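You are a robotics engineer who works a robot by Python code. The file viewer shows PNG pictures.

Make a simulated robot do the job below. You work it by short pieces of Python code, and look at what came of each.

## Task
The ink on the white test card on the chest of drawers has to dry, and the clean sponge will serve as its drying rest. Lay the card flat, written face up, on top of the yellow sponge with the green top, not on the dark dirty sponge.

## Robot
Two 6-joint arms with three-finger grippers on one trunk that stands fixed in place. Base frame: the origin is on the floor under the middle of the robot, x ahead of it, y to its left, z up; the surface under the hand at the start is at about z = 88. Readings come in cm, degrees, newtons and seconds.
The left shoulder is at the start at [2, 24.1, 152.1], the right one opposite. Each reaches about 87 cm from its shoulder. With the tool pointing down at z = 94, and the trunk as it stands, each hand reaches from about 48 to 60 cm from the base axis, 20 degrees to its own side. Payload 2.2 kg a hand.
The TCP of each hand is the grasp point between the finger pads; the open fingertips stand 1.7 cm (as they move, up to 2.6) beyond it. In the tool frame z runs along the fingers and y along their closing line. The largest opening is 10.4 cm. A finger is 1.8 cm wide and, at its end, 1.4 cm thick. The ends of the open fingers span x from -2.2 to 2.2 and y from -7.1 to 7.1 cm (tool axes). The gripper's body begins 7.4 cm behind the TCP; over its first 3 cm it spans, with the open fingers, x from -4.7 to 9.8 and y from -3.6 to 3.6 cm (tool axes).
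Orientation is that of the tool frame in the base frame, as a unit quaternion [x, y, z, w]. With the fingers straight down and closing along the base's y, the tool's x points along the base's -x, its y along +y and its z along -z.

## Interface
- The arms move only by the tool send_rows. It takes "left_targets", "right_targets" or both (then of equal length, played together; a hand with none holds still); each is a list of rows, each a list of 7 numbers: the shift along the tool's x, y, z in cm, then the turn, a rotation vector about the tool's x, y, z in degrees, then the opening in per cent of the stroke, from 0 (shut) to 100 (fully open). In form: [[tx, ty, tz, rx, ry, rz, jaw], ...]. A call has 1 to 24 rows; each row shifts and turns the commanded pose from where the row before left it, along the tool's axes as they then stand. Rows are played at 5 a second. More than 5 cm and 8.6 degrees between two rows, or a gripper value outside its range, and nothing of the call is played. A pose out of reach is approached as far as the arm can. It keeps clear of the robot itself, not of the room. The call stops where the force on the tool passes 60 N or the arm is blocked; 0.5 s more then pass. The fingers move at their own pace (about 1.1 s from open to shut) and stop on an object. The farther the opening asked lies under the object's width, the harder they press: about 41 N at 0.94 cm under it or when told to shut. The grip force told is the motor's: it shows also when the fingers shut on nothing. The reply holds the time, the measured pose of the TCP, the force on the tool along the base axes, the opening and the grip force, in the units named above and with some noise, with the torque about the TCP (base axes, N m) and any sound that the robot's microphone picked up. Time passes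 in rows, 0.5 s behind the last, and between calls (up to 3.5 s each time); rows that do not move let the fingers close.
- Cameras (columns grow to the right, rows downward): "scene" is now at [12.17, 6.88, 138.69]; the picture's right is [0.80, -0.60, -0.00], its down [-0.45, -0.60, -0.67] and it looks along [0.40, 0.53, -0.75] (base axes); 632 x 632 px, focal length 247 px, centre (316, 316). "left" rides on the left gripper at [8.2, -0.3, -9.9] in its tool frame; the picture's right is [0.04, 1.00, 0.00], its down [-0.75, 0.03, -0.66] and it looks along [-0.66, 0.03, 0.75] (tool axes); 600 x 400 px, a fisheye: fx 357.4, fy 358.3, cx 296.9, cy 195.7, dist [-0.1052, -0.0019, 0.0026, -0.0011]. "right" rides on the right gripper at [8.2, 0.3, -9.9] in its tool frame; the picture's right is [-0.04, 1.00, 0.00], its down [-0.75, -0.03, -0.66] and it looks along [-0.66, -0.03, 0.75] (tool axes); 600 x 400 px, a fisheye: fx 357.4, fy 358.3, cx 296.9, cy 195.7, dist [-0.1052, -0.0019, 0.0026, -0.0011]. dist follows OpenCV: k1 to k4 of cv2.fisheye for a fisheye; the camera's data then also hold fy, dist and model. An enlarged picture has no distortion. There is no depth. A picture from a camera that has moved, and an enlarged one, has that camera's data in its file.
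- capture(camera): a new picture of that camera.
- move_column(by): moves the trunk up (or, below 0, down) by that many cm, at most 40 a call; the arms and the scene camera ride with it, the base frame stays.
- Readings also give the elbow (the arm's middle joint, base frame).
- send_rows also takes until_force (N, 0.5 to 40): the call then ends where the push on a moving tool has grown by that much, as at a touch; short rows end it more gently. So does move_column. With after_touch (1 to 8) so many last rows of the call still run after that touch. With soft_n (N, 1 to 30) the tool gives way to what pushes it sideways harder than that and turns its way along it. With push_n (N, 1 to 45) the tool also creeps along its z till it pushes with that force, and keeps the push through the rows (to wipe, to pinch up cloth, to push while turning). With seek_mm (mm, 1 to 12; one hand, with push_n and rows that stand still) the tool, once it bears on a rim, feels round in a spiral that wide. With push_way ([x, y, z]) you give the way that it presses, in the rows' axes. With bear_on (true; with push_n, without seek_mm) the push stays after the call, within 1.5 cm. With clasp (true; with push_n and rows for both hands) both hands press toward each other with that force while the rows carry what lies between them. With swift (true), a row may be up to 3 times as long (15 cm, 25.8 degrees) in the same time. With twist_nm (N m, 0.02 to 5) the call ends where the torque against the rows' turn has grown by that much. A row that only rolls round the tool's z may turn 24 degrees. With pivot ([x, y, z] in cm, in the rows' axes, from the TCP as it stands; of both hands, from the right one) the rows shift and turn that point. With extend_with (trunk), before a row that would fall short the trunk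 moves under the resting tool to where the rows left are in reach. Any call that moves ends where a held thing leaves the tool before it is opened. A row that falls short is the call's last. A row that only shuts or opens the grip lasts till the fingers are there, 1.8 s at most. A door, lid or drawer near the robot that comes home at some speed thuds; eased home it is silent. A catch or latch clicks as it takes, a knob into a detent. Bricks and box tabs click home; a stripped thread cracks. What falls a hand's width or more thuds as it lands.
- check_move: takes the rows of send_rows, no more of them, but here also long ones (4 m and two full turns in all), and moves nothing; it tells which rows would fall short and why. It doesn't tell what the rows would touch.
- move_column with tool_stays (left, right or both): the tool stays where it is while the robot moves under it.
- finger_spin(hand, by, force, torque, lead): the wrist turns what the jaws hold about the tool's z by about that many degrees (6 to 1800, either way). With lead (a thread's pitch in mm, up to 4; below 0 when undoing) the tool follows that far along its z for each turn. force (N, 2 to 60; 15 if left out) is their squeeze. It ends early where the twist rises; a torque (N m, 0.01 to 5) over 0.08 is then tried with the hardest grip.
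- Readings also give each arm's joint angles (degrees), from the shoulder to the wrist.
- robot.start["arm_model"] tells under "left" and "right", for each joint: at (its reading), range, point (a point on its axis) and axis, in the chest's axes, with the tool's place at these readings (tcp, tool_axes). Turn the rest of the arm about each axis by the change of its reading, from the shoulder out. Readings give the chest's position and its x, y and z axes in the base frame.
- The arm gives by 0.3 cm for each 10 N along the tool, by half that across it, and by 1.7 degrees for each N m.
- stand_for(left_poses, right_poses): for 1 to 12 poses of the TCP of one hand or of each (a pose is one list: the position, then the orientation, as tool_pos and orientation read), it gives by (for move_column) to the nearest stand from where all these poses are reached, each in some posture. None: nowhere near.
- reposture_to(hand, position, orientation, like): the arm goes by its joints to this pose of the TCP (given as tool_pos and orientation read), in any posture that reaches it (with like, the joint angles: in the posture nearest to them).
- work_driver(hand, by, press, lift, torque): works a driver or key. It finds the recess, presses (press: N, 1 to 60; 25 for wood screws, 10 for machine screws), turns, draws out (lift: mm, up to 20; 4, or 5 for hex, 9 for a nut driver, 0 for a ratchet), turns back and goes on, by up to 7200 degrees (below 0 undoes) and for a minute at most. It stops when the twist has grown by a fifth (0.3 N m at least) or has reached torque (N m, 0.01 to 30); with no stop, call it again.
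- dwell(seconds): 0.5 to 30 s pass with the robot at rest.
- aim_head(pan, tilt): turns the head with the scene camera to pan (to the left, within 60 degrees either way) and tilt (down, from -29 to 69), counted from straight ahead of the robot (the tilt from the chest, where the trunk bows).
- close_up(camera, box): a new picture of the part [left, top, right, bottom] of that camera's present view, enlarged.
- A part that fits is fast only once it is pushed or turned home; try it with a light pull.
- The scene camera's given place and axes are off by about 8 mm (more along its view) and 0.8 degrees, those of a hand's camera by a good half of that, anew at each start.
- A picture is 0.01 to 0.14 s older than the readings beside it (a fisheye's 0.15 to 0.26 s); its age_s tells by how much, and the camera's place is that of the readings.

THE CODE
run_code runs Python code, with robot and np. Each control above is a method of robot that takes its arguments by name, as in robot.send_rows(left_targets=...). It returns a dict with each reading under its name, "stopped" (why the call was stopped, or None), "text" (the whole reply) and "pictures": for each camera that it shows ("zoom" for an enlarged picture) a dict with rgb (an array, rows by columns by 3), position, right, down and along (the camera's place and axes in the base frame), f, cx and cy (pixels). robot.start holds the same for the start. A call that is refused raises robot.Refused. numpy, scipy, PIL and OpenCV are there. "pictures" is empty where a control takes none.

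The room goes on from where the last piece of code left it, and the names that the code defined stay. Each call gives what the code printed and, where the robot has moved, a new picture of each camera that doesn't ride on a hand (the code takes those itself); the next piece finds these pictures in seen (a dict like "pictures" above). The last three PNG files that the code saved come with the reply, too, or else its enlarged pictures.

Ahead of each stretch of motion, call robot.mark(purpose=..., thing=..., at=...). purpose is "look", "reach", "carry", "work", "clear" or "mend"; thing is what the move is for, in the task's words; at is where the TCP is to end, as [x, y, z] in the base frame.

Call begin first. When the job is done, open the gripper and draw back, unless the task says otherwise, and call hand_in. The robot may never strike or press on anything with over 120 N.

Request:
begin()

```text
The code runs in /workdir/runs/start0.
time_s: 0.0
left_tool_pos: [30.69, 45.96, 115.07]
left_orientation: [0.0, 1.0, 0.0, -0.001]
left_force: [-0.1, -0.6, 0.7]
left_wrist_torque: [0.01, 0.0, 0.06]
left_grip_width: 10.38
left_grasp_force: 0.0
left_joint angles: [-22.5, 81.1, 0.0, 118.1, 71.5, -74.3, 28.8]
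left_elbow: [2.53, 57.97, 146.12]
right_tool_pos: [51.39, -24.16, 111.67]
right_orientation: [0.0, 1.0, 0.0, 0.0]
right_force: [0.7, 0.8, -0.2]
right_wrist_torque: [0.01, 0.0, 0.0]
right_grip_width: 10.38
right_grasp_force: 0.0
right_joint angles: [28.6, 0.0, 0.0, 84.3, 0.0, -112.9, 0.0]
right_elbow: [21.25, -24.02, 123.64]
trunk travel left (down, up): [-71.2, 2.9]
chest position: [0.1, 0.03, 152.06]
chest axes: [[1.0, 0.0, -0.0004], [0.0, 1.0, -0.0002], [0.0004, 0.0002, 1.0]]
head pan, tilt: [53.2, 48.2]
at 0 s; pictures: scene
```

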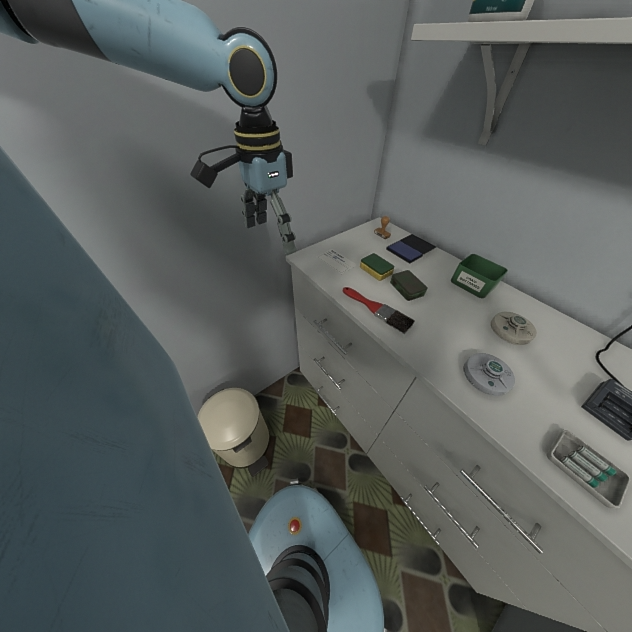

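```python
from PIL import Image
import json
def save(p,name): Image.fromarray(p['rgb']).save(name)
print({k:v for k,v in robot.start.items() if k not in('pictures','text')})
s0=robot.start['pictures']['scene']
print({k:v for k,v in s0.items() if k!='rgb'})
z1=robot.close_up(camera='scene',box=[280,200,440,360])['pictures']['zoom'];save(z1,'z1.png')
z2=robot.close_up(camera='scene',box=[300,220,405,325])['pictures']['zoom'];save(z2,'z2.png')
l0=robot.capture(camera='left')['pictures']['left'];save(l0,'l0.png')
for p in (z1,z2,l0): print({k:v for k,v in p.items() if k!='rgb'},p['rgb'].shape)
```

```text
{'stopped': None, 'time_s': 0.0, 'left_tool_pos': [30.69, 45.96, 115.07], 'left_orientation': [0.0, 1.0, 0.0, -0.001], 'left_force': [-0.1, -0.6, 0.7], 'left_wrist_torque': [0.01, 0.0, 0.06], 'left_grip_width': 10.38, 'left_grasp_force': 0.0, 'left_joint angles': [-22.5, 81.1, 0.0, 118.1, 71.5, -74.3, 28.8], 'left_elbow': [2.53, 57.97, 146.12], 'right_tool_pos': [51.39, -24.16, 111.67], 'right_orientation': [0.0, 1.0, 0.0, 0.0], 'right_force': [0.7, 0.8, -0.2], 'right_wrist_torque': [0.01, 0.0, 0.0], 'right_grip_width': 10.38, 'right_grasp_force': 0.0, 'right_joint angles': [28.6, 0.0, 0.0, 84.3, 0.0, -112.9, 0.0], 'right_elbow': [21.25, -24.02, 123.64], 'trunk travel left (down, up)': [-71.2, 2.9], 'chest position': [0.1, 0.03, 152.06], 'chest axes': [[1.0, 0.0, -0.0004], [0.0, 1.0, -0.0002], [0.0004, 0.0002, 1.0]], 'head pan, tilt': [53.2, 48.2], 'arm_model': {'left': {'at': [-22.53, 81.14, 0.0, 118.09, 71.5, -74.25, 28.83], 'range': [[-66.0, 170.0], [-23.0, 147.0], [0.0, 0.0], [2.0, 144.0], [-164.0, 164.0], [-115.0, 115.0], [-172.0, 172.0]], 'point': [[1.95, 16.99, 0.03], [1.95, 24.09, 0.03], [1.35, 34.27, -1.43], [2.74, 58.0, -6.01], [12.45, 55.94, -9.69], [30.6, 45.92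, -15.52], [30.61, 45.92, -21.02]], 'axis': [[0.0, -1.0, -0.0002], [0.9238, 0.0001, -0.3829], [0.0, 0.0, 0.0], [-0.3783, -0.1538, -0.9128], [-0.8428, 0.4652, 0.2709], [-0.4832, -0.8755, 0.0002], [-0.0004, 0.0004, 1.0]], 'slides': [False, False, False, False, False, False, False], 'tcp': [30.61, 45.91, -36.74], 'tool_axes': [[-1.0, 0.0012, -0.0004], [0.0012, 1.0, -0.0004], [0.0004, -0.0004, -1.0]]}, 'right': {'at': [28.65, 0.0, 0.0, 84.28, 0.0, -112.91, 0.0], 'range': [[-66.0, 170.0], [-23.0, 147.0], [0.0, 0.0], [2.0, 144.0], [-164.0, 164.0], [-115.0, 115.0], [-172.0, 172.0]], 'point': [[1.95, -17.05, 0.02], [1.95, -24.15, 0.02], [6.89, -24.14, -9.01], [21.09, -24.14, -28.63], [31.61, -24.14, -27.48], [51.45, -24.14, -19.09], [51.45, -24.14, -24.59]], 'axis': [[0.0, -1.0, -0.0002], [-0.8774, 0.0001, -0.4797], [0.0, 0.0, 0.0], [0.0, -1.0, -0.0002], [0.9209, -0.0001, 0.3898], [0.0, -1.0, -0.0001], [0.0005, 0.0001, -1.0]], 'slides': [False, False, False, False, False, False, False], 'tcp': [51.46, -24.14, -40.3], 'tool_axes': [[-1.0, 0.0, -0.0005], [0.0, 1.0, 0.0001], [0.0005, 0.0001, -1.0]]}}}
{'position': array([ 12.17,   6.88, 138.69]), 'right': array([ 8.003e-01, -5.996e-01, -1.000e-04]), 'down': array([-0.4475, -0.5971, -0.6657]), 'along': array([ 0.3991,  0.5328, -0.7462]), 'f': 246.8, 'cx': 316.0, 'cy': 316.0, 'age_s': 0.054}
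{'position': array([ 12.17,   6.88, 138.69]), 'right': array([ 8.003e-01, -5.996e-01, -1.000e-04]), 'down': array([-0.4475, -0.5971, -0.6657]), 'along': array([ 0.3991,  0.5328, -0.7462]), 'f': 975.0, 'cx': 142.2, 'cy': 458.2, 'age_s': 0.054} (632, 632, 3)
{'position': array([ 12.17,   6.88, 138.69]), 'right': array([ 8.003e-01, -5.996e-01, -1.000e-04]), 'down': array([-0.4475, -0.5971, -0.6657]), 'along': array([ 0.3991,  0.5328, -0.7462]), 'f': 1485.7, 'cx': 96.3, 'cy': 577.8, 'age_s': 0.054} (632, 632, 3)
{'position': array([ 22.42,  45.69, 125.27]), 'right': array([-0.0385,  0.9992, -0.0022]), 'down': array([0.7539, 0.0304, 0.6563]), 'along': array([ 0.6558,  0.0235, -0.7546]), 'f': 357.4, 'cx': 296.9, 'cy': 195.7, 'fy': 358.3, 'dist': array([-0.1052, -0.0019,  0.0026, -0.0011]), 'model': 'fisheye', 'age_s': 0.243} (400, 600, 3)
at 0 s; pictures: z1.png, z2.png, l0.png
```

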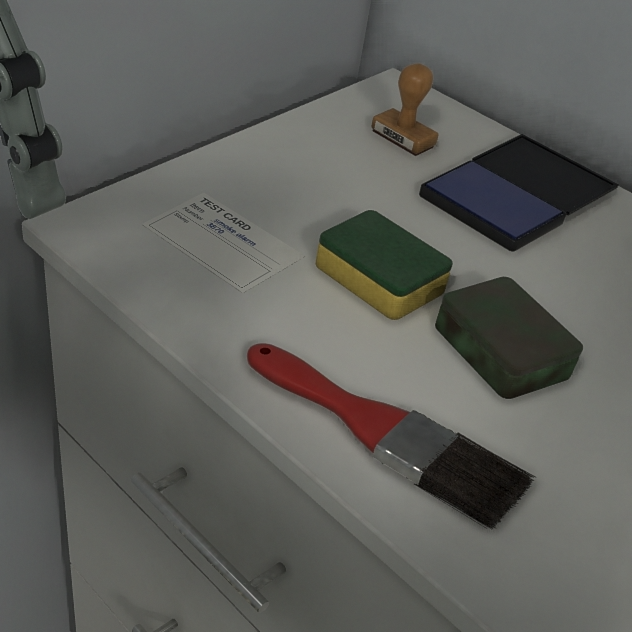

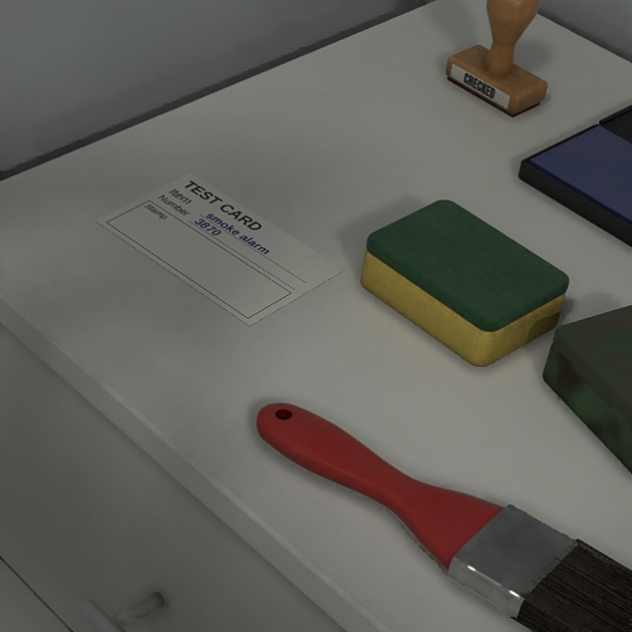

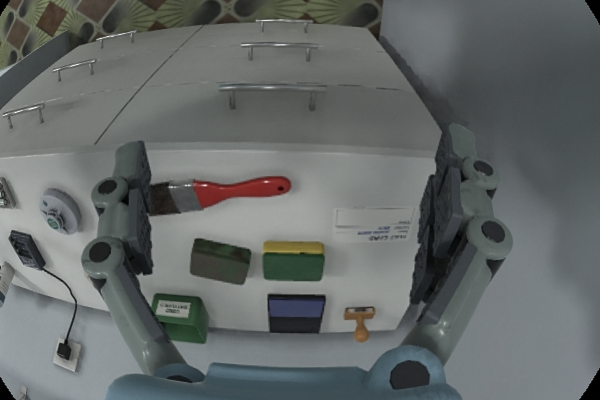

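```python
import cv2
from scipy.spatial.transform import Rotation as R
def ray(p,u,v):
    if p.get('model')=='fisheye':
        K=np.array([[p['f'],0,p['cx']],[0,p['fy'],p['cy']],[0,0,1]])
        x,y=cv2.fisheye.undistortPoints(np.array([[[u,v]]],float),K,np.array(p['dist']))[0,0]
    else:
        x=(u-p['cx'])/p['f'];y=(v-p['cy'])/p['f']
    d=x*np.array(p['right'])+y*np.array(p['down'])+np.array(p['along'])
    return np.array(p['position']),d/np.linalg.norm(d)
def onz(p,u,v,z):
    o,d=ray(p,u,v);return o+d*(z-o[2])/d[2]
def tri(*obs):
    A=np.zeros((3,3));b=np.zeros(3);rs=[ray(*o) for o in obs]
    for o,d in rs:
        M=np.eye(3)-np.outer(d,d);A+=M;b+=M@o
    x=np.linalg.solve(A,b)
    return x,[np.linalg.norm(np.cross(x-o,d)) for o,d in rs]
def proj(p,X):
    d=np.array(X,float)-p['position'];c=np.array([d@p['right'],d@p['down'],d@p['along']])
    if p.get('model')=='fisheye':
        K=np.array([[p['f'],0,p['cx']],[0,p['fy'],p['cy']],[0,0,1]])
        return cv2.fisheye.distortPoints(np.array([[c[:2]/c[2]]]),K,np.array(p['dist']))[0,0]
    return c[:2]/c[2]*p['f']+[p['cx'],p['cy']]
np.set_printoptions(precision=2,suppress=True)
for n,uv in dict(c1=(97,222),c2=(190,173),c3=(346,270),c4=(250,326),e1=(0,302),e2=(380,632)).items(): print(n,onz(z2,*uv,88))
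lz=robot.close_up(camera='left',box=[250,130,450,300])['pictures']['zoom'];save(lz,'lz.png')
lz2=robot.close_up(camera='left',box=[320,180,430,260])['pictures']['zoom'];save(lz2,'lz2.png')
z3=robot.close_up(camera='scene',box=[305,235,365,285])['pictures']['zoom'];save(z3,'z3.png')
for p in (lz,lz2,z3): print({k:v for k,v in p.items() if k!='rgb'},p['rgb'].shape)
```

```text
c1 [55.94 65.24 88.  ]
c2 [63.46 65.9  88.  ]
c3 [64.36 53.19 88.  ]
c4 [56.81 52.65 88.  ]
e1 [47.2  62.45 88.  ]
e2 [47.41 32.97 88.  ]
{'position': array([ 22.42,  45.69, 125.27]), 'right': array([-0.04,  1.  , -0.  ]), 'down': array([0.75, 0.03, 0.66]), 'along': array([ 0.66,  0.02, -0.75]), 'f': 957.2, 'cx': 131.5, 'cy': 238.2, 'age_s': 0.243} (600, 600, 3)
{'position': array([ 22.42,  45.69, 125.27]), 'right': array([-0.04,  1.  , -0.  ]), 'down': array([0.75, 0.03, 0.66]), 'along': array([ 0.66,  0.02, -0.75]), 'f': 1771.8, 'cx': -114.9, 'cy': 169.2, 'age_s': 0.243} (600, 600, 3)
{'position': array([ 12.17,   6.88, 138.69]), 'right': array([ 0.8, -0.6, -0. ]), 'down': array([-0.45, -0.6 , -0.67]), 'along': array([ 0.4 ,  0.53, -0.75]), 'f': 2600.1, 'cx': 115.9, 'cy': 905.9, 'age_s': 0.054} (632, 632, 3)
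at 0 s; pictures: lz.png, lz2.png, z3.png
```

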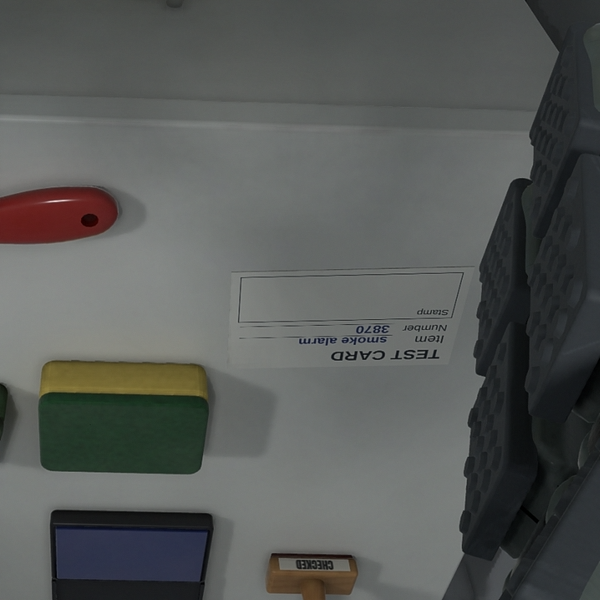

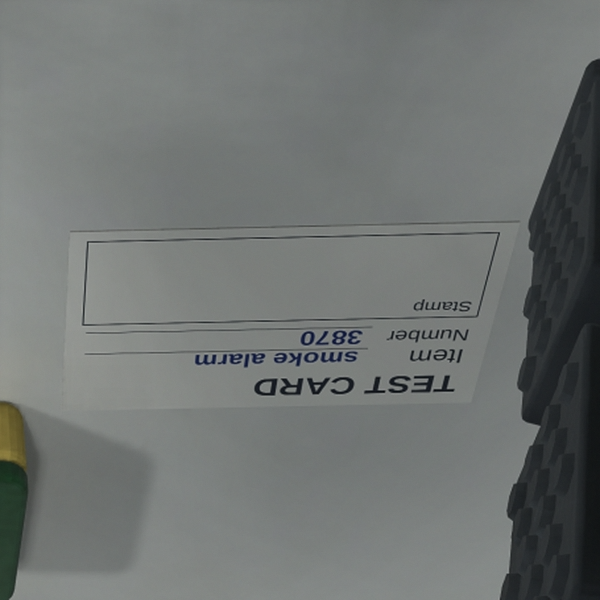

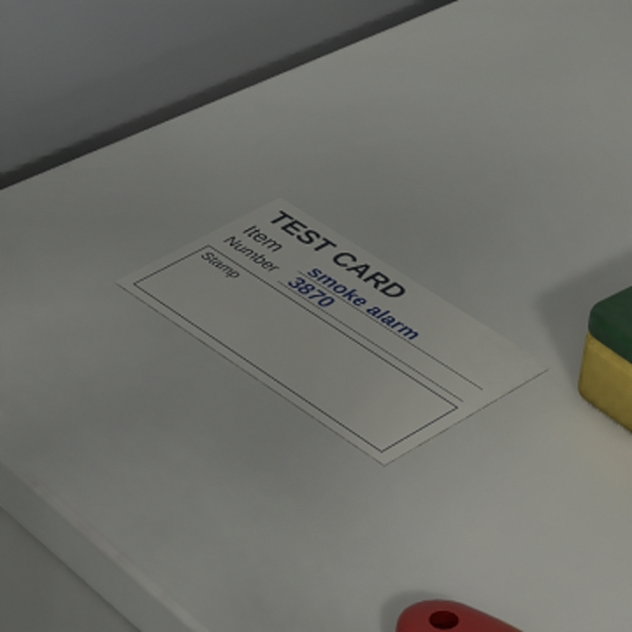

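```python
for n,a,b in [('c1',(117,284),(520,221)),('c2',(278,197),(471,402)),('c3',(548,370),(64,411)),('c4',(384,465),(70,231)),('b1',(134,284),(499,233)),('b4',(382,451),(88,242)),('b3',(458,407),(83,325)),('b2',(208,245),(480,316))]:
    print(n,tri((z3,*a),(lz2,*b)),onz(z3,*a,88),onz(lz2,*b,88))
print('hole',tri((z2,284,414),(lz,90,220)))
print('edge',[onz(lz,*uv,88) for uv in [(0,120),(250,127),(520,136)]])
print('edge bottom',[onz(lz,*uv,85.5) for uv in [(0,93),(250,100),(520,110)]])
print('corner',onz(z1,24,222,88),onz(z1,393,68,88))
print('sponge bottom',onz(lz,45,362,88),onz(lz,205,364,88), onz(z2,361,283,88), onz(z2,482,367,88))
for z in (91,91.5,92):
  print(z,'top',[onz(lz,*uv,z) for uv in [(38,393),(210,396),(202,474),(41,471)]],'\n',[onz(z2,*uv,z) for uv in [(361,243),(444,195),(576,278),(490,330)]])
print('brush end',onz(lz,118,212,89),onz(lz,90,186,88))
z4=robot.close_up(camera='scene',box=[180,100,340,260])['pictures']['zoom'];save(z4,'z4.png')
z5=robot.close_up(camera='scene',box=[180,230,420,470])['pictures']['zoom'];save(z5,'z5.png')
r0=robot.capture(camera='right')['pictures']['right'];save(r0,'r0.png')
```

```text
c1 (array([55.68, 64.86, 88.33]), [np.float64(0.043707409048087065), np.float64(0.04370740904809181)]) [55.91 65.2  88.  ] [56.04 65.05 88.  ]
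c2 (array([62.8 , 65.18, 88.75]), [np.float64(0.08970400183346108), np.float64(0.08970400183346301)]) [63.42 65.96 88.  ] [63.76 65.63 88.  ]
c3 (array([63.72, 52.73, 88.64]), [np.float64(0.17119209132010976), np.float64(0.17119209132011287)]) [64.14 53.18 88.  ] [64.71 52.89 88.  ]
c4 (array([56.29, 52.13, 88.64]), [np.float64(0.04702387108277101), np.float64(0.047023871082761605)]) [56.79 52.68 88.  ] [56.95 52.25 88.  ]
b1 (array([55.95, 64.27, 88.55]), [np.float64(0.05305226130267674), np.float64(0.05305226130265123)]) [56.36 64.86 88.  ] [56.53 64.58 88.  ]
b4 (array([56.69, 52.68, 88.64]), [np.float64(0.05107594634595247), np.float64(0.051075946345962374)]) [57.19 53.24 88.  ] [57.36 52.82 88.  ]
b3 (array([60.01, 52.91, 88.67]), [np.float64(0.07006241907393687), np.float64(0.07006241907396209)]) [60.55 53.47 88.  ] [60.79 53.06 88.  ]
b2 (array([59.31, 64.62, 88.52]), [np.float64(0.062019940118320065), np.float64(0.06201994011830906)]) [59.71 65.16 88.  ] [59.92 64.91 88.  ]
hole (array([51.99, 44.75, 89.97]), [np.float64(0.021682838552614325), np.float64(0.021682838552606748)])
edge [array([47.76, 40.45, 88.  ]), array([47.69, 52.13, 88.  ]), array([47.69, 64.91, 88.  ])]
edge bottom [array([47.89, 40.18, 85.5 ]), array([47.8 , 52.37, 85.5 ]), array([47.85, 65.73, 85.5 ])]
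corner [47.74 71.89 88.  ] [95.   72.12 88.  ]
sponge bottom [64.55 42.19 88.  ] [64.34 51.5  88.  ] [64.21 51.82 88.  ] [64.31 42.8  88.  ]
91 top [array([63.73, 42.03, 91.  ]), array([63.6 , 51.54, 91.  ]), array([70.88, 51.73, 91.  ]), array([70.98, 42.03, 91.  ])] 
 [array([63.57, 51.72, 91.  ]), array([70.4 , 52.21, 91.  ]), array([70.45, 42.71, 91.  ]), array([63.66, 42.43, 91.  ])]
91.5 top [array([63.13, 42.09, 91.5 ]), array([63.  , 51.46, 91.5 ]), array([70.17, 51.64, 91.5 ]), array([70.27, 42.08, 91.5 ])] 
 [array([63.03, 51.25, 91.5 ]), array([69.79, 51.74, 91.5 ]), array([69.84, 42.33, 91.5 ]), array([63.12, 42.06, 91.5 ])]
92 top [array([62.53, 42.14, 92.  ]), array([62.4 , 51.37, 92.  ]), array([69.47, 51.56, 92.  ]), array([69.56, 42.13, 92.  ])] 
 [array([62.49, 50.78, 92.  ]), array([69.18, 51.26, 92.  ]), array([69.23, 41.96, 92.  ]), array([62.58, 41.68, 92.  ])]
brush end [52.27 46.09 89.  ] [51.49 44.68 88.  ]
at 0 s; pictures: z4.png, z5.png, r0.png
```

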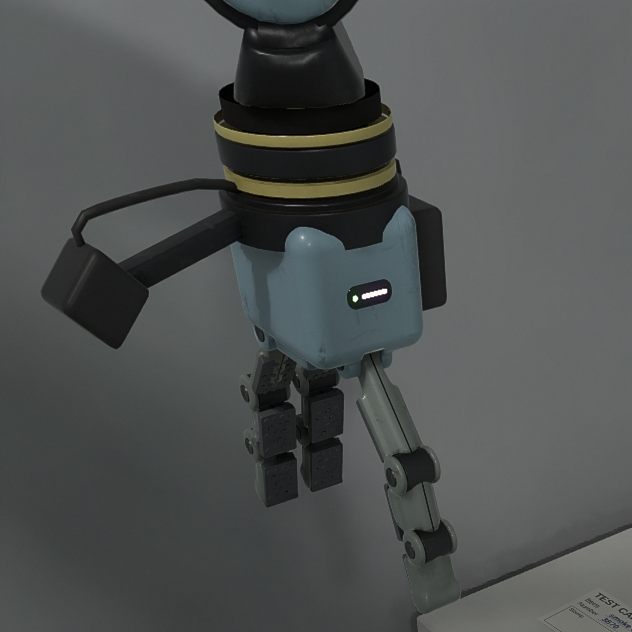

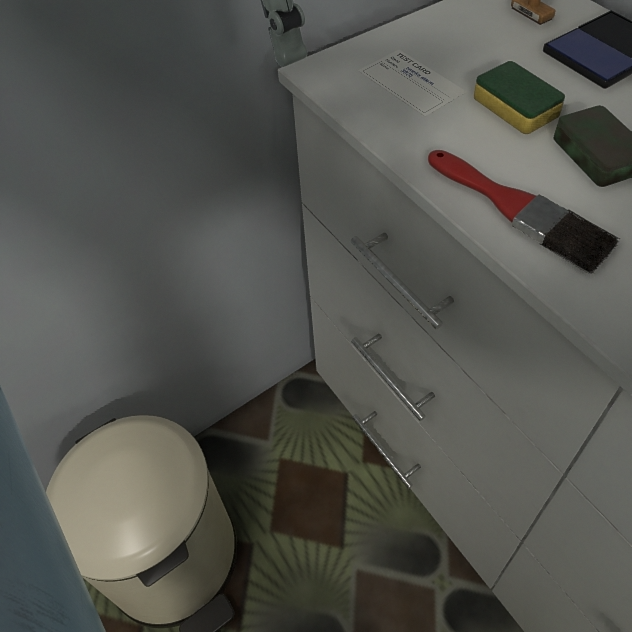

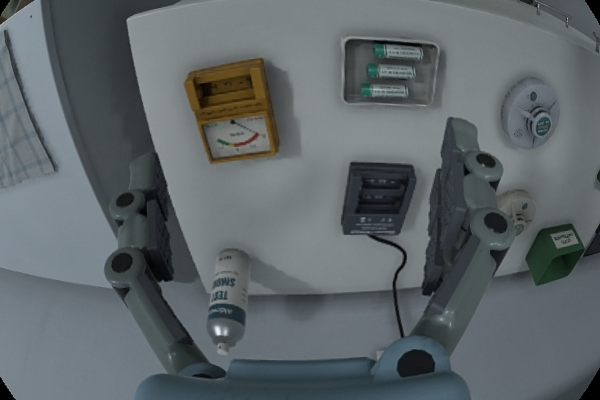

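```python
from scipy.optimize import least_squares
AM=robot.start['arm_model']
def fk(hand,q):
    m=AM[hand];Rm=np.eye(3);t=np.zeros(3);pts=[]
    for i in range(7):
        p=np.array(m['point'][i]);a=np.array(m['axis'][i]);pts.append(Rm@p+t)
        if np.linalg.norm(a)<.5: continue
        r=R.from_rotvec(a/np.linalg.norm(a)*np.radians(q[i]-m['at'][i])).as_matrix()
        t=t+Rm@(p-r@p);Rm=Rm@r
    return Rm@np.array(m['tcp'])+t,Rm@np.array(m['tool_axes']).T,np.array(pts)
def ik(hand,P,Rt,chest,q0):
    idx=[0,1,3,4,5,6];rg=np.array(AM[hand]['range'])[idx]
    def f(x):
        q=np.zeros(7);q[idx]=x;p,r,_=fk(hand,q)
        return np.r_[p+chest-P,30*R.from_matrix(r@Rt.T).as_rotvec()]
    s=least_squares(f,np.clip(np.array(q0)[idx],rg[:,0]+.1,rg[:,1]-.1),bounds=(rg[:,0],rg[:,1]))
    q=np.zeros(7);q[idx]=s.x
    return q,np.linalg.norm(s.fun),fk(hand,q)[2]+chest
def ori(pitch,yaw,flip=False):
    th,ps=np.radians([pitch,yaw])
    z=np.array([np.cos(th)*np.cos(ps),np.cos(th)*np.sin(ps),-np.sin(th)])
    x=np.array([np.sin(ps),-np.cos(ps),0])*(-1 if flip else 1)
    return np.c_[x,np.cross(z,x),z]
for flip in (False,True):
  for dz in (-14,-17,-22):
    q=robot.start['left_joint angles'];ch=np.array([.1,.03,152.06+dz]);print(flip,dz)
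    for n,P,Rt in [('press',[58.8,58.8,90.8],ori(45,4,flip)),('dragged',[47.8,58.8,90.8],ori(45,0,flip)),('pre',[40,58.8,88],ori(0,0,flip)),('pinch',[44,58.8,88],ori(0,0,flip)),('place',[61,47,93.5],ori(18,0,flip))]:
        q,e,pts=ik('left',np.array(P),Rt,ch,q);print('  ',n,q,round(e,2),'elbow',pts[3],'wrist',pts[5])
print('meter',[onz(r0,*uv,92) for uv in [(188,72),(263,58),(277,153),(210,163)]])
print('tray',[onz(r0,*uv,90.5) for uv in [(341,37),(440,43),(433,106),(342,103)]])
print('edge',[onz(r0,*uv,88) for uv in [(127,18),(200,2),(500,15),(590,50)]])
poses=[list(P)+list(R.from_matrix(Rt).as_quat()) for P,Rt in [([58.8,58.8,90.8],ori(45,4)),([44,58.8,88],ori(0,0)),([40,58.8,88],ori(0,0)),([61,47,93.5],ori(18,0))]]
print(robot.stand_for(left_poses=poses))
print('wall foot',onz(z5,200,432,0),onz(z5,312,360,0))
```

```text
False -14
   press [ 24.12  35.83   0.    48.91  54.67 -38.4   58.92] 0.0 elbow [ 16.21  44.22 113.95] wrist [ 43.83  57.75 105.8 ]
   dragged [ -3.4   48.73   0.    73.7   67.14 -32.81  67.08] 0.0 elbow [  3.75  49.92 115.32] wrist [ 32.79  58.8  105.8 ]
   pre [ -8.06  36.26   0.    45.67   6.11  50.99 122.15] 0.0 elbow [  1.19  44.42 110.27] wrist [18.78 58.8  87.99]
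   pinch [  0.57  34.57   0.    38.14  -0.43  51.38 124.86] 0.0 elbow [  5.39  43.6  109.87] wrist [22.78 58.8  87.99]
   place [ 13.2   25.78   0.    58.09 -60.03  13.61 172.  ] 2.35 elbow [ 12.08  39.05 108.71] wrist [40.67 47.46 97.54]
False -17
   press [ 22.13  38.1    0.    56.14  52.15 -42.11  65.52] 0.0 elbow [ 15.05  45.3  111.23] wrist [ 43.83  57.75 105.8 ]
   dragged [ -5.85  53.1    0.    78.99  66.08 -33.55  73.96] 0.0 elbow [  2.99  51.57 114.29] wrist [ 32.79  58.8  105.8 ]
   pre [-14.62  39.97   0.    57.32  13.29  44.75 119.54] 0.0 elbow [ -1.63  46.17 108.88] wrist [18.78 58.8  87.99]
   pinch [ -6.62  37.98   0.    51.68   5.87  43.69 123.56] 0.0 elbow [  1.97  45.25 107.87] wrist [22.78 58.8  87.99]
   place [ 11.76  27.11   0.    62.16 -58.32  12.69 172.  ] 3.82 elbow [ 11.27  39.77 105.81] wrist [40.47 47.73 96.  ]
False -22
   press [ 20.61  41.91   0.    65.27  50.39 -47.89  73.41] 0.0 elbow [ 13.9   47.05 107.27] wrist [ 43.83  57.75 105.8 ]
   dragged [ -9.93  61.73   0.    86.35  66.56 -33.5   84.17] 0.0 elbow [  2.25  54.35 113.56] wrist [ 32.79  58.8  105.8 ]
   pre [-23.6   47.39   0.    71.77  28.42  38.21 111.87] 0.0 elbow [ -4.45  49.38 107.58] wrist [18.78 58.8  87.99]
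   pinch [-15.25  44.58   0.    67.2   18.64  35.22 118.17] 0.0 elbow [ -1.43  48.22 105.71] wrist [22.78 58.8  87.99]
   place [  8.52  32.81   0.    81.14  46.09 -19.65  75.62] 0.0 elbow [  9.35  42.72 102.02] wrist [ 40.82  47.   100.05]
True -14
   press [  24.12   35.83    0.     48.94   54.64  -38.41 -121.05] 0.0 elbow [ 16.21  44.21 113.95] wrist [ 43.83  57.74 105.81]
   dragged [  -3.4    48.72    0.     73.73   67.09  -32.82 -112.87] 0.0 elbow [  3.75  49.92 115.32] wrist [ 32.8   58.79 105.81]
   pre [ -8.1   36.26   0.    45.75   6.14  50.95 -57.87] 0.0 elbow [  1.17  44.43 110.27] wrist [18.78 58.79 88.  ]
   pinch [  0.52  34.57   0.    38.23  -0.4   51.33 -55.16] 0.0 elbow [  5.36  43.6  109.87] wrist [22.78 58.79 88.  ]
   place [ 11.39  26.97   0.    65.07 -97.55  12.99  31.67] 0.0 elbow [ 11.08  39.69 108.72] wrist [ 40.82  47.   100.06]
True -17
   press [  22.13   38.09    0.     56.16   52.12  -42.12 -114.45] 0.0 elbow [ 15.05  45.3  111.23] wrist [ 43.83  57.74 105.81]
   dragged [  -5.84   53.1     0.     79.02   66.04  -33.56 -106.  ] 0.0 elbow [  2.99  51.57 114.29] wrist [ 32.8   58.79 105.8 ]
   pre [-14.65  39.97   0.    57.38  13.33  44.72 -60.49] 0.0 elbow [ -1.65  46.17 108.88] wrist [18.78 58.79 88.  ]
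   pinch [ -6.65  37.98   0.    51.74   5.9   43.65 -56.47] 0.0 elbow [  1.95  45.25 107.88] wrist [22.78 58.79 88.  ]
   place [   9.85   29.07    0.     71.84 -116.39   14.69   53.33] 0.0 elbow [ 10.19  40.8  106.06] wrist [ 40.82  47.   100.06]
True -22
   press [  20.61   41.9     0.     65.28   50.36  -47.9  -106.57] 0.0 elbow [ 13.9   47.05 107.26] wrist [ 43.83  57.74 105.8 ]
   dragged [ -9.92  61.72   0.    86.38  66.52 -33.51 -95.79] 0.0 elbow [  2.25  54.35 113.56] wrist [ 32.79  58.79 105.8 ]
   pre [-23.62  47.39   0.    71.82  28.46  38.19 -68.17] 0.0 elbow [ -4.46  49.38 107.59] wrist [18.78 58.79 88.  ]
   pinch [-15.27  44.59   0.    67.25  18.68  35.2  -61.87] 0.0 elbow [ -1.44  48.22 105.72] wrist [22.78 58.79 88.  ]
   place [   8.53   32.8     0.     81.16   46.04  -19.66 -104.33] 0.0 elbow [  9.35  42.72 102.02] wrist [ 40.82  46.99 100.06]
meter [array([ 53.77, -34.04,  92.  ]), array([ 53.15, -27.01,  92.  ]), array([ 63.37, -26.45,  92.  ]), array([ 64.22, -33.61,  92.  ])]
tray [array([ 51.76, -20.04,  90.5 ]), array([ 51.67, -10.32,  90.5 ]), array([ 58.76, -10.25,  90.5 ]), array([ 58.67, -19.88,  90.5 ])]
edge [array([ 47.52, -41.48,  88.  ]), array([ 47.59, -33.17,  88.  ]), array([47.55, -1.79, 88.  ]), array([47.53, 16.77, 88.  ])]
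{'stopped': None, 'text': 'by: -30.0', 'by': -30.0, 'pictures': {}}
wall foot [21.3 77.9  0. ] [51.51 77.99  0.  ]
at 0 s; pictures: scene
```

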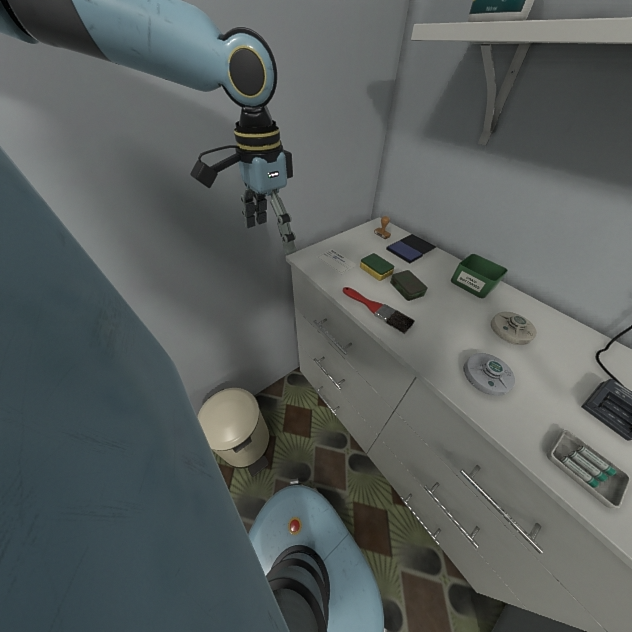

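```python
for dz in (-10,-12,-14):
  for pp in (20,25):
    q=robot.start['left_joint angles'];ch=np.array([.1,.03,152.06+dz]);print(dz,pp)
    for n,P,Rt in [('press',[58.8,58.8,90.8],ori(50,4)),('dragged',[47.8,58.8,90.8],ori(50,0)),('pre',[41.5,58.8,89.5],ori(pp,0)),('pinch',[44.5,58.8,89.5],ori(pp,0)),('lift',[45,58.8,96],ori(pp,0)),('over',[60,47,97],ori(pp,0)),('place',[61,47,93.5],ori(pp,0)),('back',[50,47,98],ori(pp,0))]:
        q,e,pts=ik('left',np.array(P),Rt,ch,q);print('  ',n,q,round(e,2),'elbow',pts[3])
rz=robot.close_up(camera='right',box=[160,20,340,180])['pictures']['zoom'];save(rz,'rz.png')
lf=robot.close_up(camera='left',box=[60,120,220,300])['pictures']['zoom'];save(lf,'lf.png')
lf2=robot.close_up(camera='left',box=[380,110,540,310])['pictures']['zoom'];save(lf2,'lf2.png')
```

```text
-10 20
   press [ 32.28  32.62   0.    33.    54.35 -37.64  49.98] 0.0 elbow [ 20.07  42.63 119.29]
   dragged [  2.42  43.62   0.    65.44  63.87 -37.53  61.91] 0.0 elbow [  6.15  47.8  117.4 ]
   pre [-11.23  40.92   0.    58.34 164.   -25.73 -34.94] 0.73 elbow [ -0.    46.6  116.07]
   pinch [ -6.19  39.11   0.    55.04 159.55 -25.57 -33.11] 0.0 elbow [  2.21  45.77 115.29]
   lift [-14.78  47.66   0.    72.07 164.   -14.91 -26.96] 0.14 elbow [ -0.89  49.49 118.97]
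   over [  9.65  27.63   0.    67.38  72.92 -13.9   42.03] 0.0 elbow [ 10.16  40.04 112.63]
   place [ 14.5   24.66   0.    55.43 100.4  -13.92  10.03] 0.0 elbow [ 12.82  38.45 112.67]
   back [-11.19  36.67   0.    88.3   44.41  -7.53  82.19] 0.0 elbow [ -0.3   44.62 114.5 ]
-10 25
   press [ 32.28  32.62   0.    33.    54.35 -37.64  49.98] 0.0 elbow [ 20.07  42.63 119.29]
   dragged [  2.42  43.62   0.    65.44  63.87 -37.53  61.91] 0.0 elbow [  6.15  47.8  117.4 ]
   pre [-13.9   42.75   0.    63.73 156.93 -19.52 -25.9 ] 0.0 elbow [ -1.04  47.42 116.9 ]
   pinch [ -7.55  40.77   0.    59.34 146.01 -20.54 -18.28] 0.0 elbow [  1.66  46.54 115.93]
   lift [-15.69  49.76   0.    75.08 141.02 -11.35  -2.18] 0.0 elbow [ -1.01  50.32 119.93]
   over [ 10.23  28.32   0.    69.6   55.05 -19.52  60.33] 0.0 elbow [ 10.42  40.41 112.91]
   place [ 14.6   25.3    0.    58.41  72.21 -16.64  38.54] 0.0 elbow [ 12.83  38.79 112.84]
   back [-10.73  38.08   0.    90.51  36.92 -14.69  91.22] 0.0 elbow [  0.02  45.3  114.99]
-12 20
   press [ 29.19  34.05   0.    41.    51.37 -41.01  56.69] 0.0 elbow [ 18.58  43.34 116.76]
   dragged [  0.69  46.03   0.    69.68  63.   -38.71  66.44] 0.0 elbow [  5.39  48.82 116.31]
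   pre [-13.85  43.59   0.    63.67 164.   -22.39 -31.74] 1.19 elbow [ -0.94  47.79 115.23]
   pinch [ -9.54  41.63   0.    61.32 161.08 -21.89 -31.2 ] 0.0 elbow [  0.81  46.92 114.29]
   lift [-16.68  50.76   0.    75.93 164.   -12.25 -23.63] 0.58 elbow [ -1.26  50.71 118.43]
   over [  8.61  29.07   0.    71.87  61.82 -15.32  55.07] 0.0 elbow [  9.56  40.8  110.9 ]
   place [ 12.8   25.94   0.    61.13  84.96 -13.77  27.44] 0.0 elbow [ 11.86  39.14 110.68]
   back [-12.37  39.19   0.    92.11  31.14  -9.38  98.16] 0.0 elbow [ -0.66  45.81 113.46]
-12 25
   press [ 29.19  34.05   0.    41.    51.37 -41.01  56.69] 0.0 elbow [ 18.58  43.34 116.76]
   dragged [  0.69  46.03   0.    69.68  63.   -38.71  66.44] 0.0 elbow [  5.39  48.82 116.31]
   pre [-17.09  45.68   0.    69.11 159.44 -16.32 -24.78] 0.0 elbow [ -2.08  48.68 116.28]
   pinch [-10.6   43.41   0.    65.03 145.06 -17.39 -13.81] 0.0 elbow [  0.46  47.71 115.03]
   lift [-18.4   53.28   0.    79.19 142.07  -8.65   0.72] 0.0 elbow [ -1.53  51.63 119.67]
   over [  9.39  29.75   0.    73.79  49.37 -21.7   67.99] 0.0 elbow [  9.93  41.16 111.2 ]
   place [ 13.18  26.58   0.    63.65  62.1  -18.25  50.62] 0.0 elbow [ 12.02  39.48 110.91]
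   back [-11.76  40.69   0.    94.11  31.61 -16.59  99.41] 0.0 elbow [ -0.26  46.5  114.  ]
-14 20
   press [ 27.2   35.46   0.    47.07  49.59 -44.01  61.54] 0.0 elbow [ 17.54  44.04 114.63]
   dragged [ -0.85  48.59   0.    73.51  62.61 -39.74  70.54] 0.0 elbow [  4.76  49.86 115.35]
   pre [-19.05  46.66   0.    70.65  -2.23  18.7  138.78] 0.0 elbow [ -2.75  49.08 114.84]
   pinch [-12.56  44.35   0.    66.77 -16.53  18.61 149.84] 0.0 elbow [ -0.31  48.12 113.48]
   lift [-20.63  54.74   0.    80.64   2.94   9.73 141.86] 0.0 elbow [ -2.07  52.15 118.48]
   over [  9.54  28.04   0.    64.49 -57.26  12.17 172.  ] 5.0 elbow [ 10.08  40.26 108.73]
   place [ 13.97  25.67   0.    56.58 -60.68  14.22 172.  ] 3.22 elbow [ 12.48  38.99 108.82]
   back [-13.44  41.95   0.    95.66  22.76 -11.43 109.42] 0.0 elbow [ -0.91  47.07 112.56]
-14 25
   press [ 27.2   35.46   0.    47.07  49.59 -44.01  61.54] 0.0 elbow [ 17.54  44.04 114.63]
   dragged [ -0.85  48.59   0.    73.51  62.61 -39.74  70.54] 0.0 elbow [  4.76  49.86 115.35]
   pre [-20.18  48.92   0.    73.97 164.   -13.36 -25.58] 0.0 elbow [ -2.87  50.   115.88]
   pinch [-13.45  46.28   0.    70.09 144.5  -14.46  -9.66] 0.0 elbow [ -0.5   48.93 114.32]
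   lift [-21.26  57.27   0.    82.98 147.57  -5.91  -0.48] 0.0 elbow [ -1.83  52.99 119.7 ]
   over [  8.8   31.25   0.    77.61  45.24 -24.    74.11] 0.0 elbow [  9.56  41.93 109.57]
   place [ 12.1   27.91   0.    68.3   54.64 -20.27  60.02] 0.0 elbow [ 11.4   40.19 109.08]
   back [-12.69  43.53   0.    97.48  27.68 -18.47 106.43] 0.0 elbow [ -0.44  47.76 113.15]
at 0 s; pictures: rz.png, lf.png, lf2.png
```

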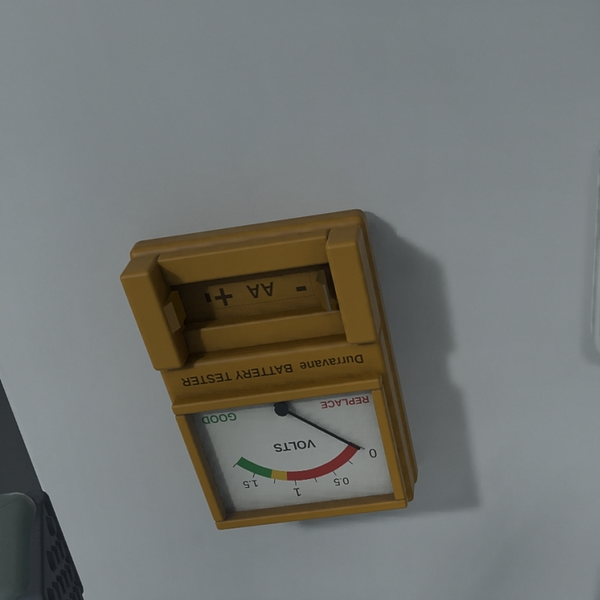

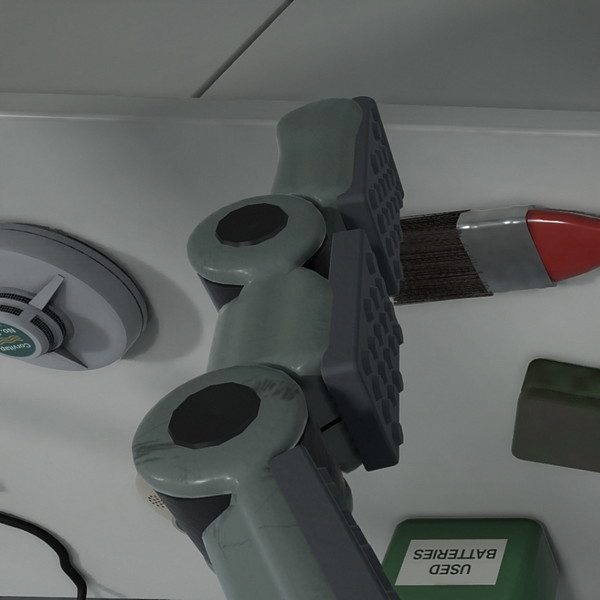

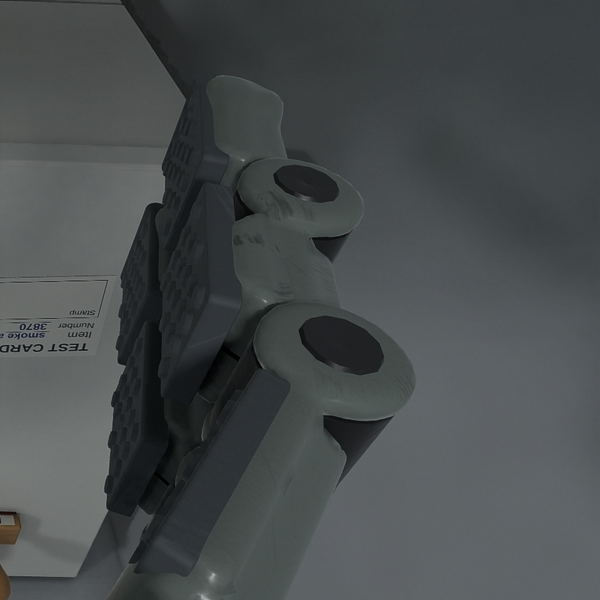

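```python
def pose(r,h='left'): return np.array(r[h+'_tool_pos']),R.from_quat(r[h+'_orientation']).as_matrix()
def ontoolx(p,u,v,x,r):
    P,Rt=pose(r);o,d=ray(p,u,v);o=Rt.T@(o-P);d=Rt.T@d
    return o+d*(x-o[0])/d[0]
r=robot.start
for n,uv in dict(padtip=(370,97),tip=(352,98),tipout=(300,106),out=(277,125),neck=(273,192),k1=(250,222),k1out=(187,245),pad2top=(360,230),pad2bot=(355,372),k2=(213,415),k2out=(132,450)).items(): print(n,ontoolx(lf,*uv,0.9,r))
for n,uv in dict(padtip=(197,83),tip=(215,75),tipout=(265,88),out=(283,105),k1=(306,181),k1out=(364,205),padbot=(203,152),pad2top=(205,184),k2=(342,343),k2out=(416,375)).items(): print(n,ontoolx(lf2,*uv,2.2,r))
```

```text
padtip [ 0.9  -6.46  1.46]
tip [ 0.9  -6.71  1.42]
tipout [ 0.9  -7.37  1.15]
out [ 0.9  -7.48  0.64]
neck [ 0.9  -6.86 -0.91]
k1 [ 0.9  -6.88 -1.53]
k1out [ 0.9  -7.42 -2.  ]
pad2top [ 0.9  -5.48 -1.62]
pad2bot [ 0.9  -4.68 -3.93]
k2 [ 0.9  -5.87 -4.54]
k2out [ 0.9  -6.43 -4.98]
padtip [2.2  5.82 1.24]
tip [2.2  6.22 1.54]
tipout [2.2  6.9  1.15]
out [2.2  6.97 0.63]
k1 [ 2.2   6.4  -1.43]
k1out [ 2.2   6.94 -1.94]
padbot [ 2.2   5.19 -0.79]
pad2top [ 2.2   4.94 -1.58]
k2 [ 2.2   5.42 -4.44]
k2out [ 2.2   5.99 -4.87]
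at 0 s; pictures: none, as the robot has not moved
```

```python
from scipy.spatial.transform import Slerp
from scipy.interpolate import PchipInterpolator
def torows(P0,R0,seq):
    rows=[]
    for P,Rt,j in seq:
        rows.append([float(v) for v in np.r_[R0.T@(P-P0),np.degrees(R.from_matrix(R0.T@Rt).as_rotvec()),np.clip(j,0,100)]]);P0,R0=P,Rt
    return rows
def path(r,j0,wps,n,ease=0.6):
    P0,R0=pose(r)
    Ps=np.array([P0]+[w[0] for w in wps],float);Rs=R.from_matrix([R0]+[w[1] for w in wps]);J=[j0]+[w[2] for w in wps]
    d=[max(np.linalg.norm(Ps[i+1]-Ps[i])/5,np.degrees((Rs[i].inv()*Rs[i+1]).magnitude())/8.6,1e-3) for i in range(len(wps))]
    s=np.r_[0,np.cumsum(d)];s/=s[-1]
    t=np.arange(1,n+1)/n;u=np.clip(ease*(3*t*t-2*t**3)+(1-ease)*t,0,1)
    pp=PchipInterpolator(s,Ps)(u);rr=Slerp(s,Rs)(u).as_matrix();jj=np.interp(u,s,J)
    seq=list(zip(pp,rr,jj));return torows(P0,R0,seq),seq
def sim(r,seq):
    q=r['left_joint angles'];ch=np.array(r['chest position'])
    for P,Rt,j in seq:
        q,e,pts=ik('left',P,Rt,ch,q);print(P,round(j),q.round(0),round(e,2),pts[3].round(0))
def show(r): print({k:v for k,v in r.items() if k not in('pictures','text') and not k.startswith('right')})
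robot.mark(purpose='reach',thing='white test card',at=[58.6,58.9,93.0])
r=robot.move_column(by=-11);print(r['text'])
rows,seq=path(r,100,[([58.6,58.9,93.0],ori(45,4),0)],18)
sim(r,seq);print(robot.check_move(left_targets=rows)['text'])
```

```text
time_s: 1.9
left_tool_pos: [30.64, 45.98, 104.3]
left_orientation: [0.0, 1.0, 0.0, -0.001]
left_force: [0.1, 0.7, -0.5]
left_wrist_torque: [0.05, -0.01, -0.02]
left_grip_width: 10.38
left_grasp_force: 0.0
left_joint angles: [-23.4, 82.9, 0.0, 118.3, 72.3, -72.6, 29.5]
left_elbow: [3.05, 58.1, 135.87]
right_tool_pos: [51.5, -24.27, 100.69]
right_orientation: [0.0, 1.0, 0.0, 0.0]
right_force: [-0.5, 0.6, 0.3]
right_wrist_torque: [0.02, -0.01, -0.02]
right_grip_width: 10.38
right_grasp_force: 0.0
right_joint angles: [28.8, 0.0, 0.0, 84.7, 0.0, -113.2, 0.0]
right_elbow: [21.4, -23.98, 112.06]
trunk travel left (down, up): [-60.2, 13.9]
chest position: [0.28, -0.03, 140.92]
chest axes: [[1.0, 0.0, -0.0043], [0.0, 1.0, -0.0002], [0.0043, 0.0002, 1.0]]
head pan, tilt: [53.2, 48.2]
[ 31.41  46.34 103.99] 97 [-23.  82.   0. 117.  73. -71.  30.] 0.0 [  3.  58. 136.]
[ 32.46  46.82 103.57] 93 [-21.  78.   0. 114.  72. -73.  30.] 0.0 [  3.  58. 133.]
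[ 33.75  47.42 103.04] 89 [-18.  75.   0. 111.  71. -74.  31.] 0.0 [  2.  57. 131.]
[ 35.24  48.11 102.44] 84 [-15.  71.   0. 108.  70. -74.  31.] 0.0 [  2.  56. 129.]
[ 36.91  48.88 101.77] 78 [-12.  67.   0. 105.  69. -73.  33.] 0.0 [  2.  56. 127.]
[ 38.72  49.71 101.04] 71 [-10.  64.   0. 101.  68. -72.  34.] 0.0 [  3.  55. 126.]
[ 40.63  50.6  100.26] 64 [ -7.  61.   0.  96.  67. -70.  36.] 0.0 [  3.  54. 124.]
[42.61 51.51 99.46] 57 [ -4.  58.   0.  92.  66. -68.  38.] 0.0 [  4.  53. 122.]
[44.62 52.44 98.65] 50 [ -1.  55.   0.  88.  65. -65.  41.] 0.0 [  5.  52. 121.]
[46.63 53.37 97.84] 43 [  2.  52.   0.  83.  63. -62.  43.] 0.0 [  6.  51. 120.]
[48.61 54.28 97.04] 36 [  5.  49.   0.  79.  62. -59.  46.] 0.0 [  7.  50. 119.]
[50.52 55.17 96.26] 29 [  8.  46.   0.  74.  61. -56.  48.] 0.0 [  8.  49. 118.]
[52.33 56.   95.53] 22 [ 11.  44.   0.  69.  59. -52.  51.] 0.0 [ 10.  48. 117.]
[54.   56.77 94.86] 16 [ 14.  42.   0.  64.  58. -49.  53.] 0.0 [ 11.  47. 117.]
[55.49 57.46 94.26] 11 [ 17.  40.   0.  60.  57. -45.  55.] 0.0 [ 13.  46. 117.]
[56.78 58.06 93.73] 7 [ 19.  38.   0.  55.  56. -42.  56.] 0.0 [ 14.  45. 116.]
[57.83 58.54 93.31] 3 [ 22.  37.   0.  51.  56. -40.  57.] 0.0 [ 15.  45. 117.]
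[58.6 58.9 93. ] 0 [ 24.  36.   0.  48.  56. -38.  57.] 0.0 [ 16.  44. 117.]
every row is in reach
at 2 s; pictures: scene
```

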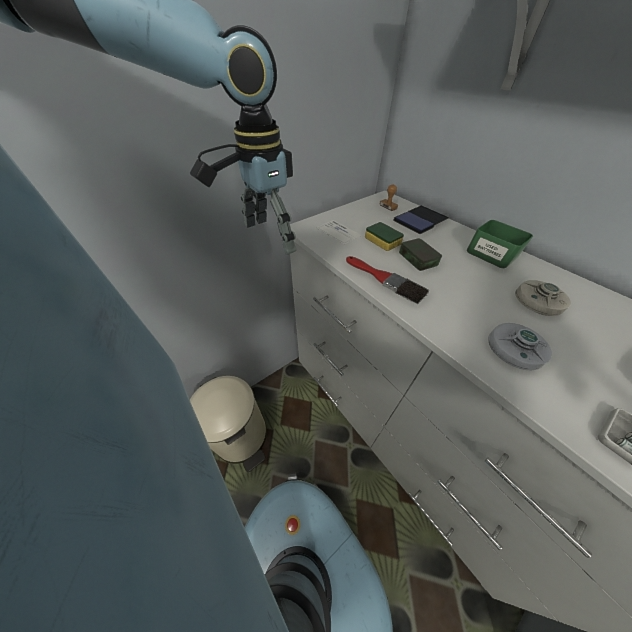

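```python
la=robot.close_up(camera='left',box=[300,220,450,330])['pictures']['zoom'];save(la,'la.png')
r=robot.send_rows(left_targets=rows);show(r)
l1=robot.capture(camera='left')['pictures']['left'];save(l1,'l1.png')
s1=robot.close_up(camera='scene',box=[285,170,385,270])['pictures']['zoom'];save(s1,'s1.png')
```

```text
{'stopped': None, 'time_s': 6.1, 'left_tool_pos': [58.72, 58.69, 92.96], 'left_orientation': [0.675, -0.63, 0.26, -0.282], 'left_force': [0.4, -0.2, 0.2], 'left_wrist_torque': [-0.01, -0.02, -0.01], 'left_grip_width': 0.02, 'left_grasp_force': 29.1, 'left_joint angles': [24.2, 35.5, 0.0, 47.9, 55.5, -37.2, 57.5], 'left_elbow': [16.1, 44.12, 116.34], "left joints allow a turn about the tool's z of": [230.0, -110.0], 'trunk travel left (down, up)': [-60.2, 13.9], 'chest position': [0.33, -0.03, 140.91], 'chest axes': [[1.0, 0.0, -0.0047], [0.0, 1.0, -0.0002], [0.0047, 0.0002, 1.0]], 'head pan, tilt': [53.2, 48.2]}
at 6 s; pictures: scene, la.png, l1.png, s1.png
```

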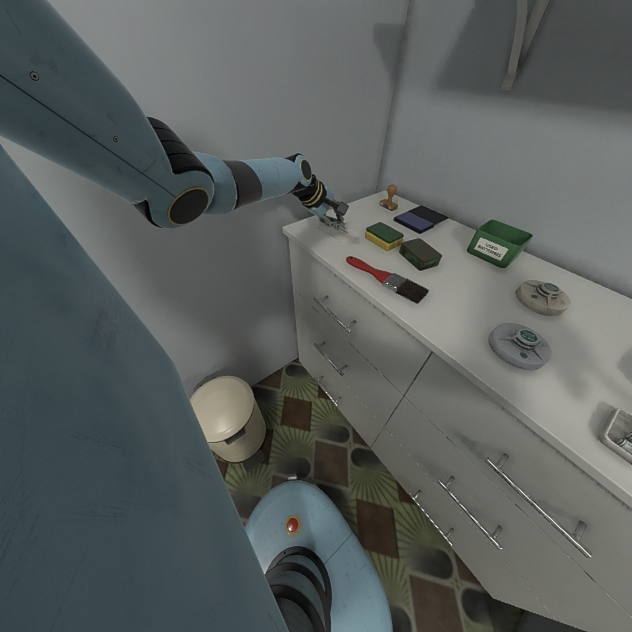

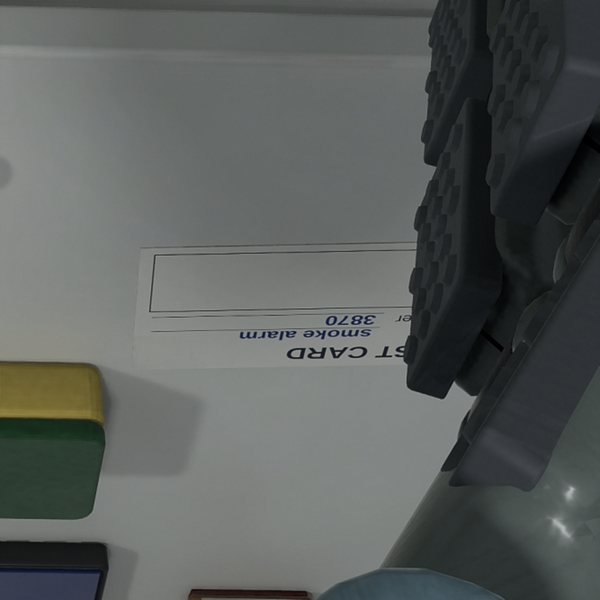

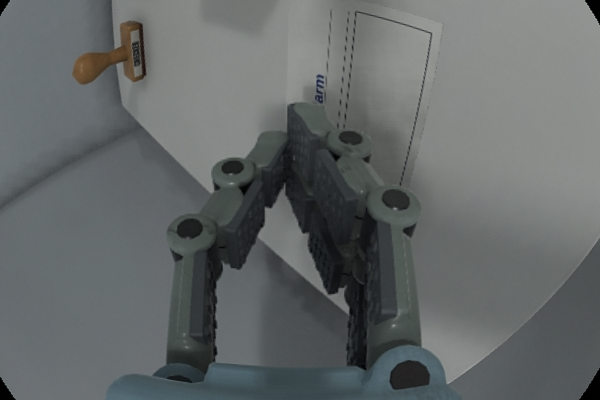

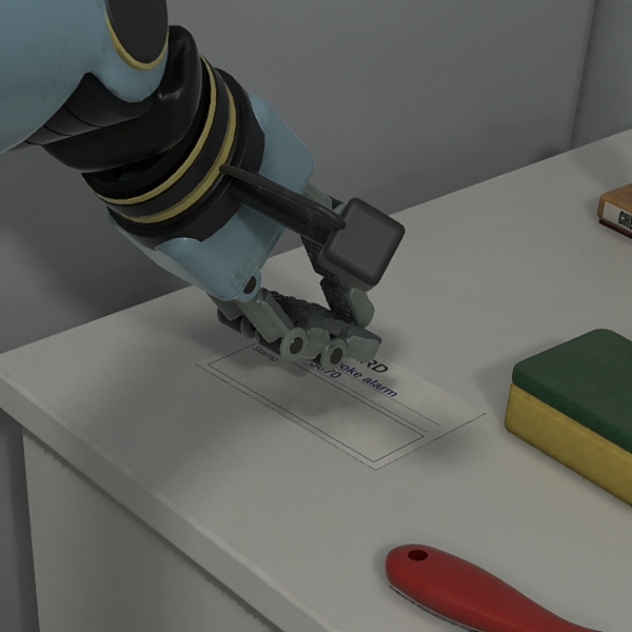

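```python
r1=r
lb=robot.close_up(camera='left',box=[200,80,380,230])['pictures']['zoom'];save(lb,'lb.png')
lc=robot.close_up(camera='left',box=[270,0,460,190])['pictures']['zoom'];save(lc,'lc.png')
s2=robot.close_up(camera='scene',box=[312,200,365,250])['pictures']['zoom'];save(s2,'s2.png')
for n,uv in dict(k1=(232,167),k2=(189,228),k0=(177,378),tip=(272,131)).items(): print(n,ontoolx(l1,*uv,0.9,r))
for n,uv in dict(k1=(350,137),k2=(395,199),k0=(409,373),tip=(298,102),k1o=(371,146),k2o=(420,208)).items(): print(n,ontoolx(l1,*uv,2.2,r))
```

```text
k1 [ 0.9  -2.19 -0.31]
k2 [ 0.9  -3.07 -3.29]
k0 [ 0.9  -2.56 -7.9 ]
tip [ 0.9  -0.93  2.19]
k1 [ 2.2   1.76 -0.19]
k2 [ 2.2   2.64 -3.23]
k0 [ 2.2   2.08 -8.12]
tip [2.2  0.06 2.28]
k1o [ 2.2   2.4  -0.67]
k2o [ 2.2   3.29 -3.57]
at 6 s; pictures: lb.png, lc.png, s2.png
```

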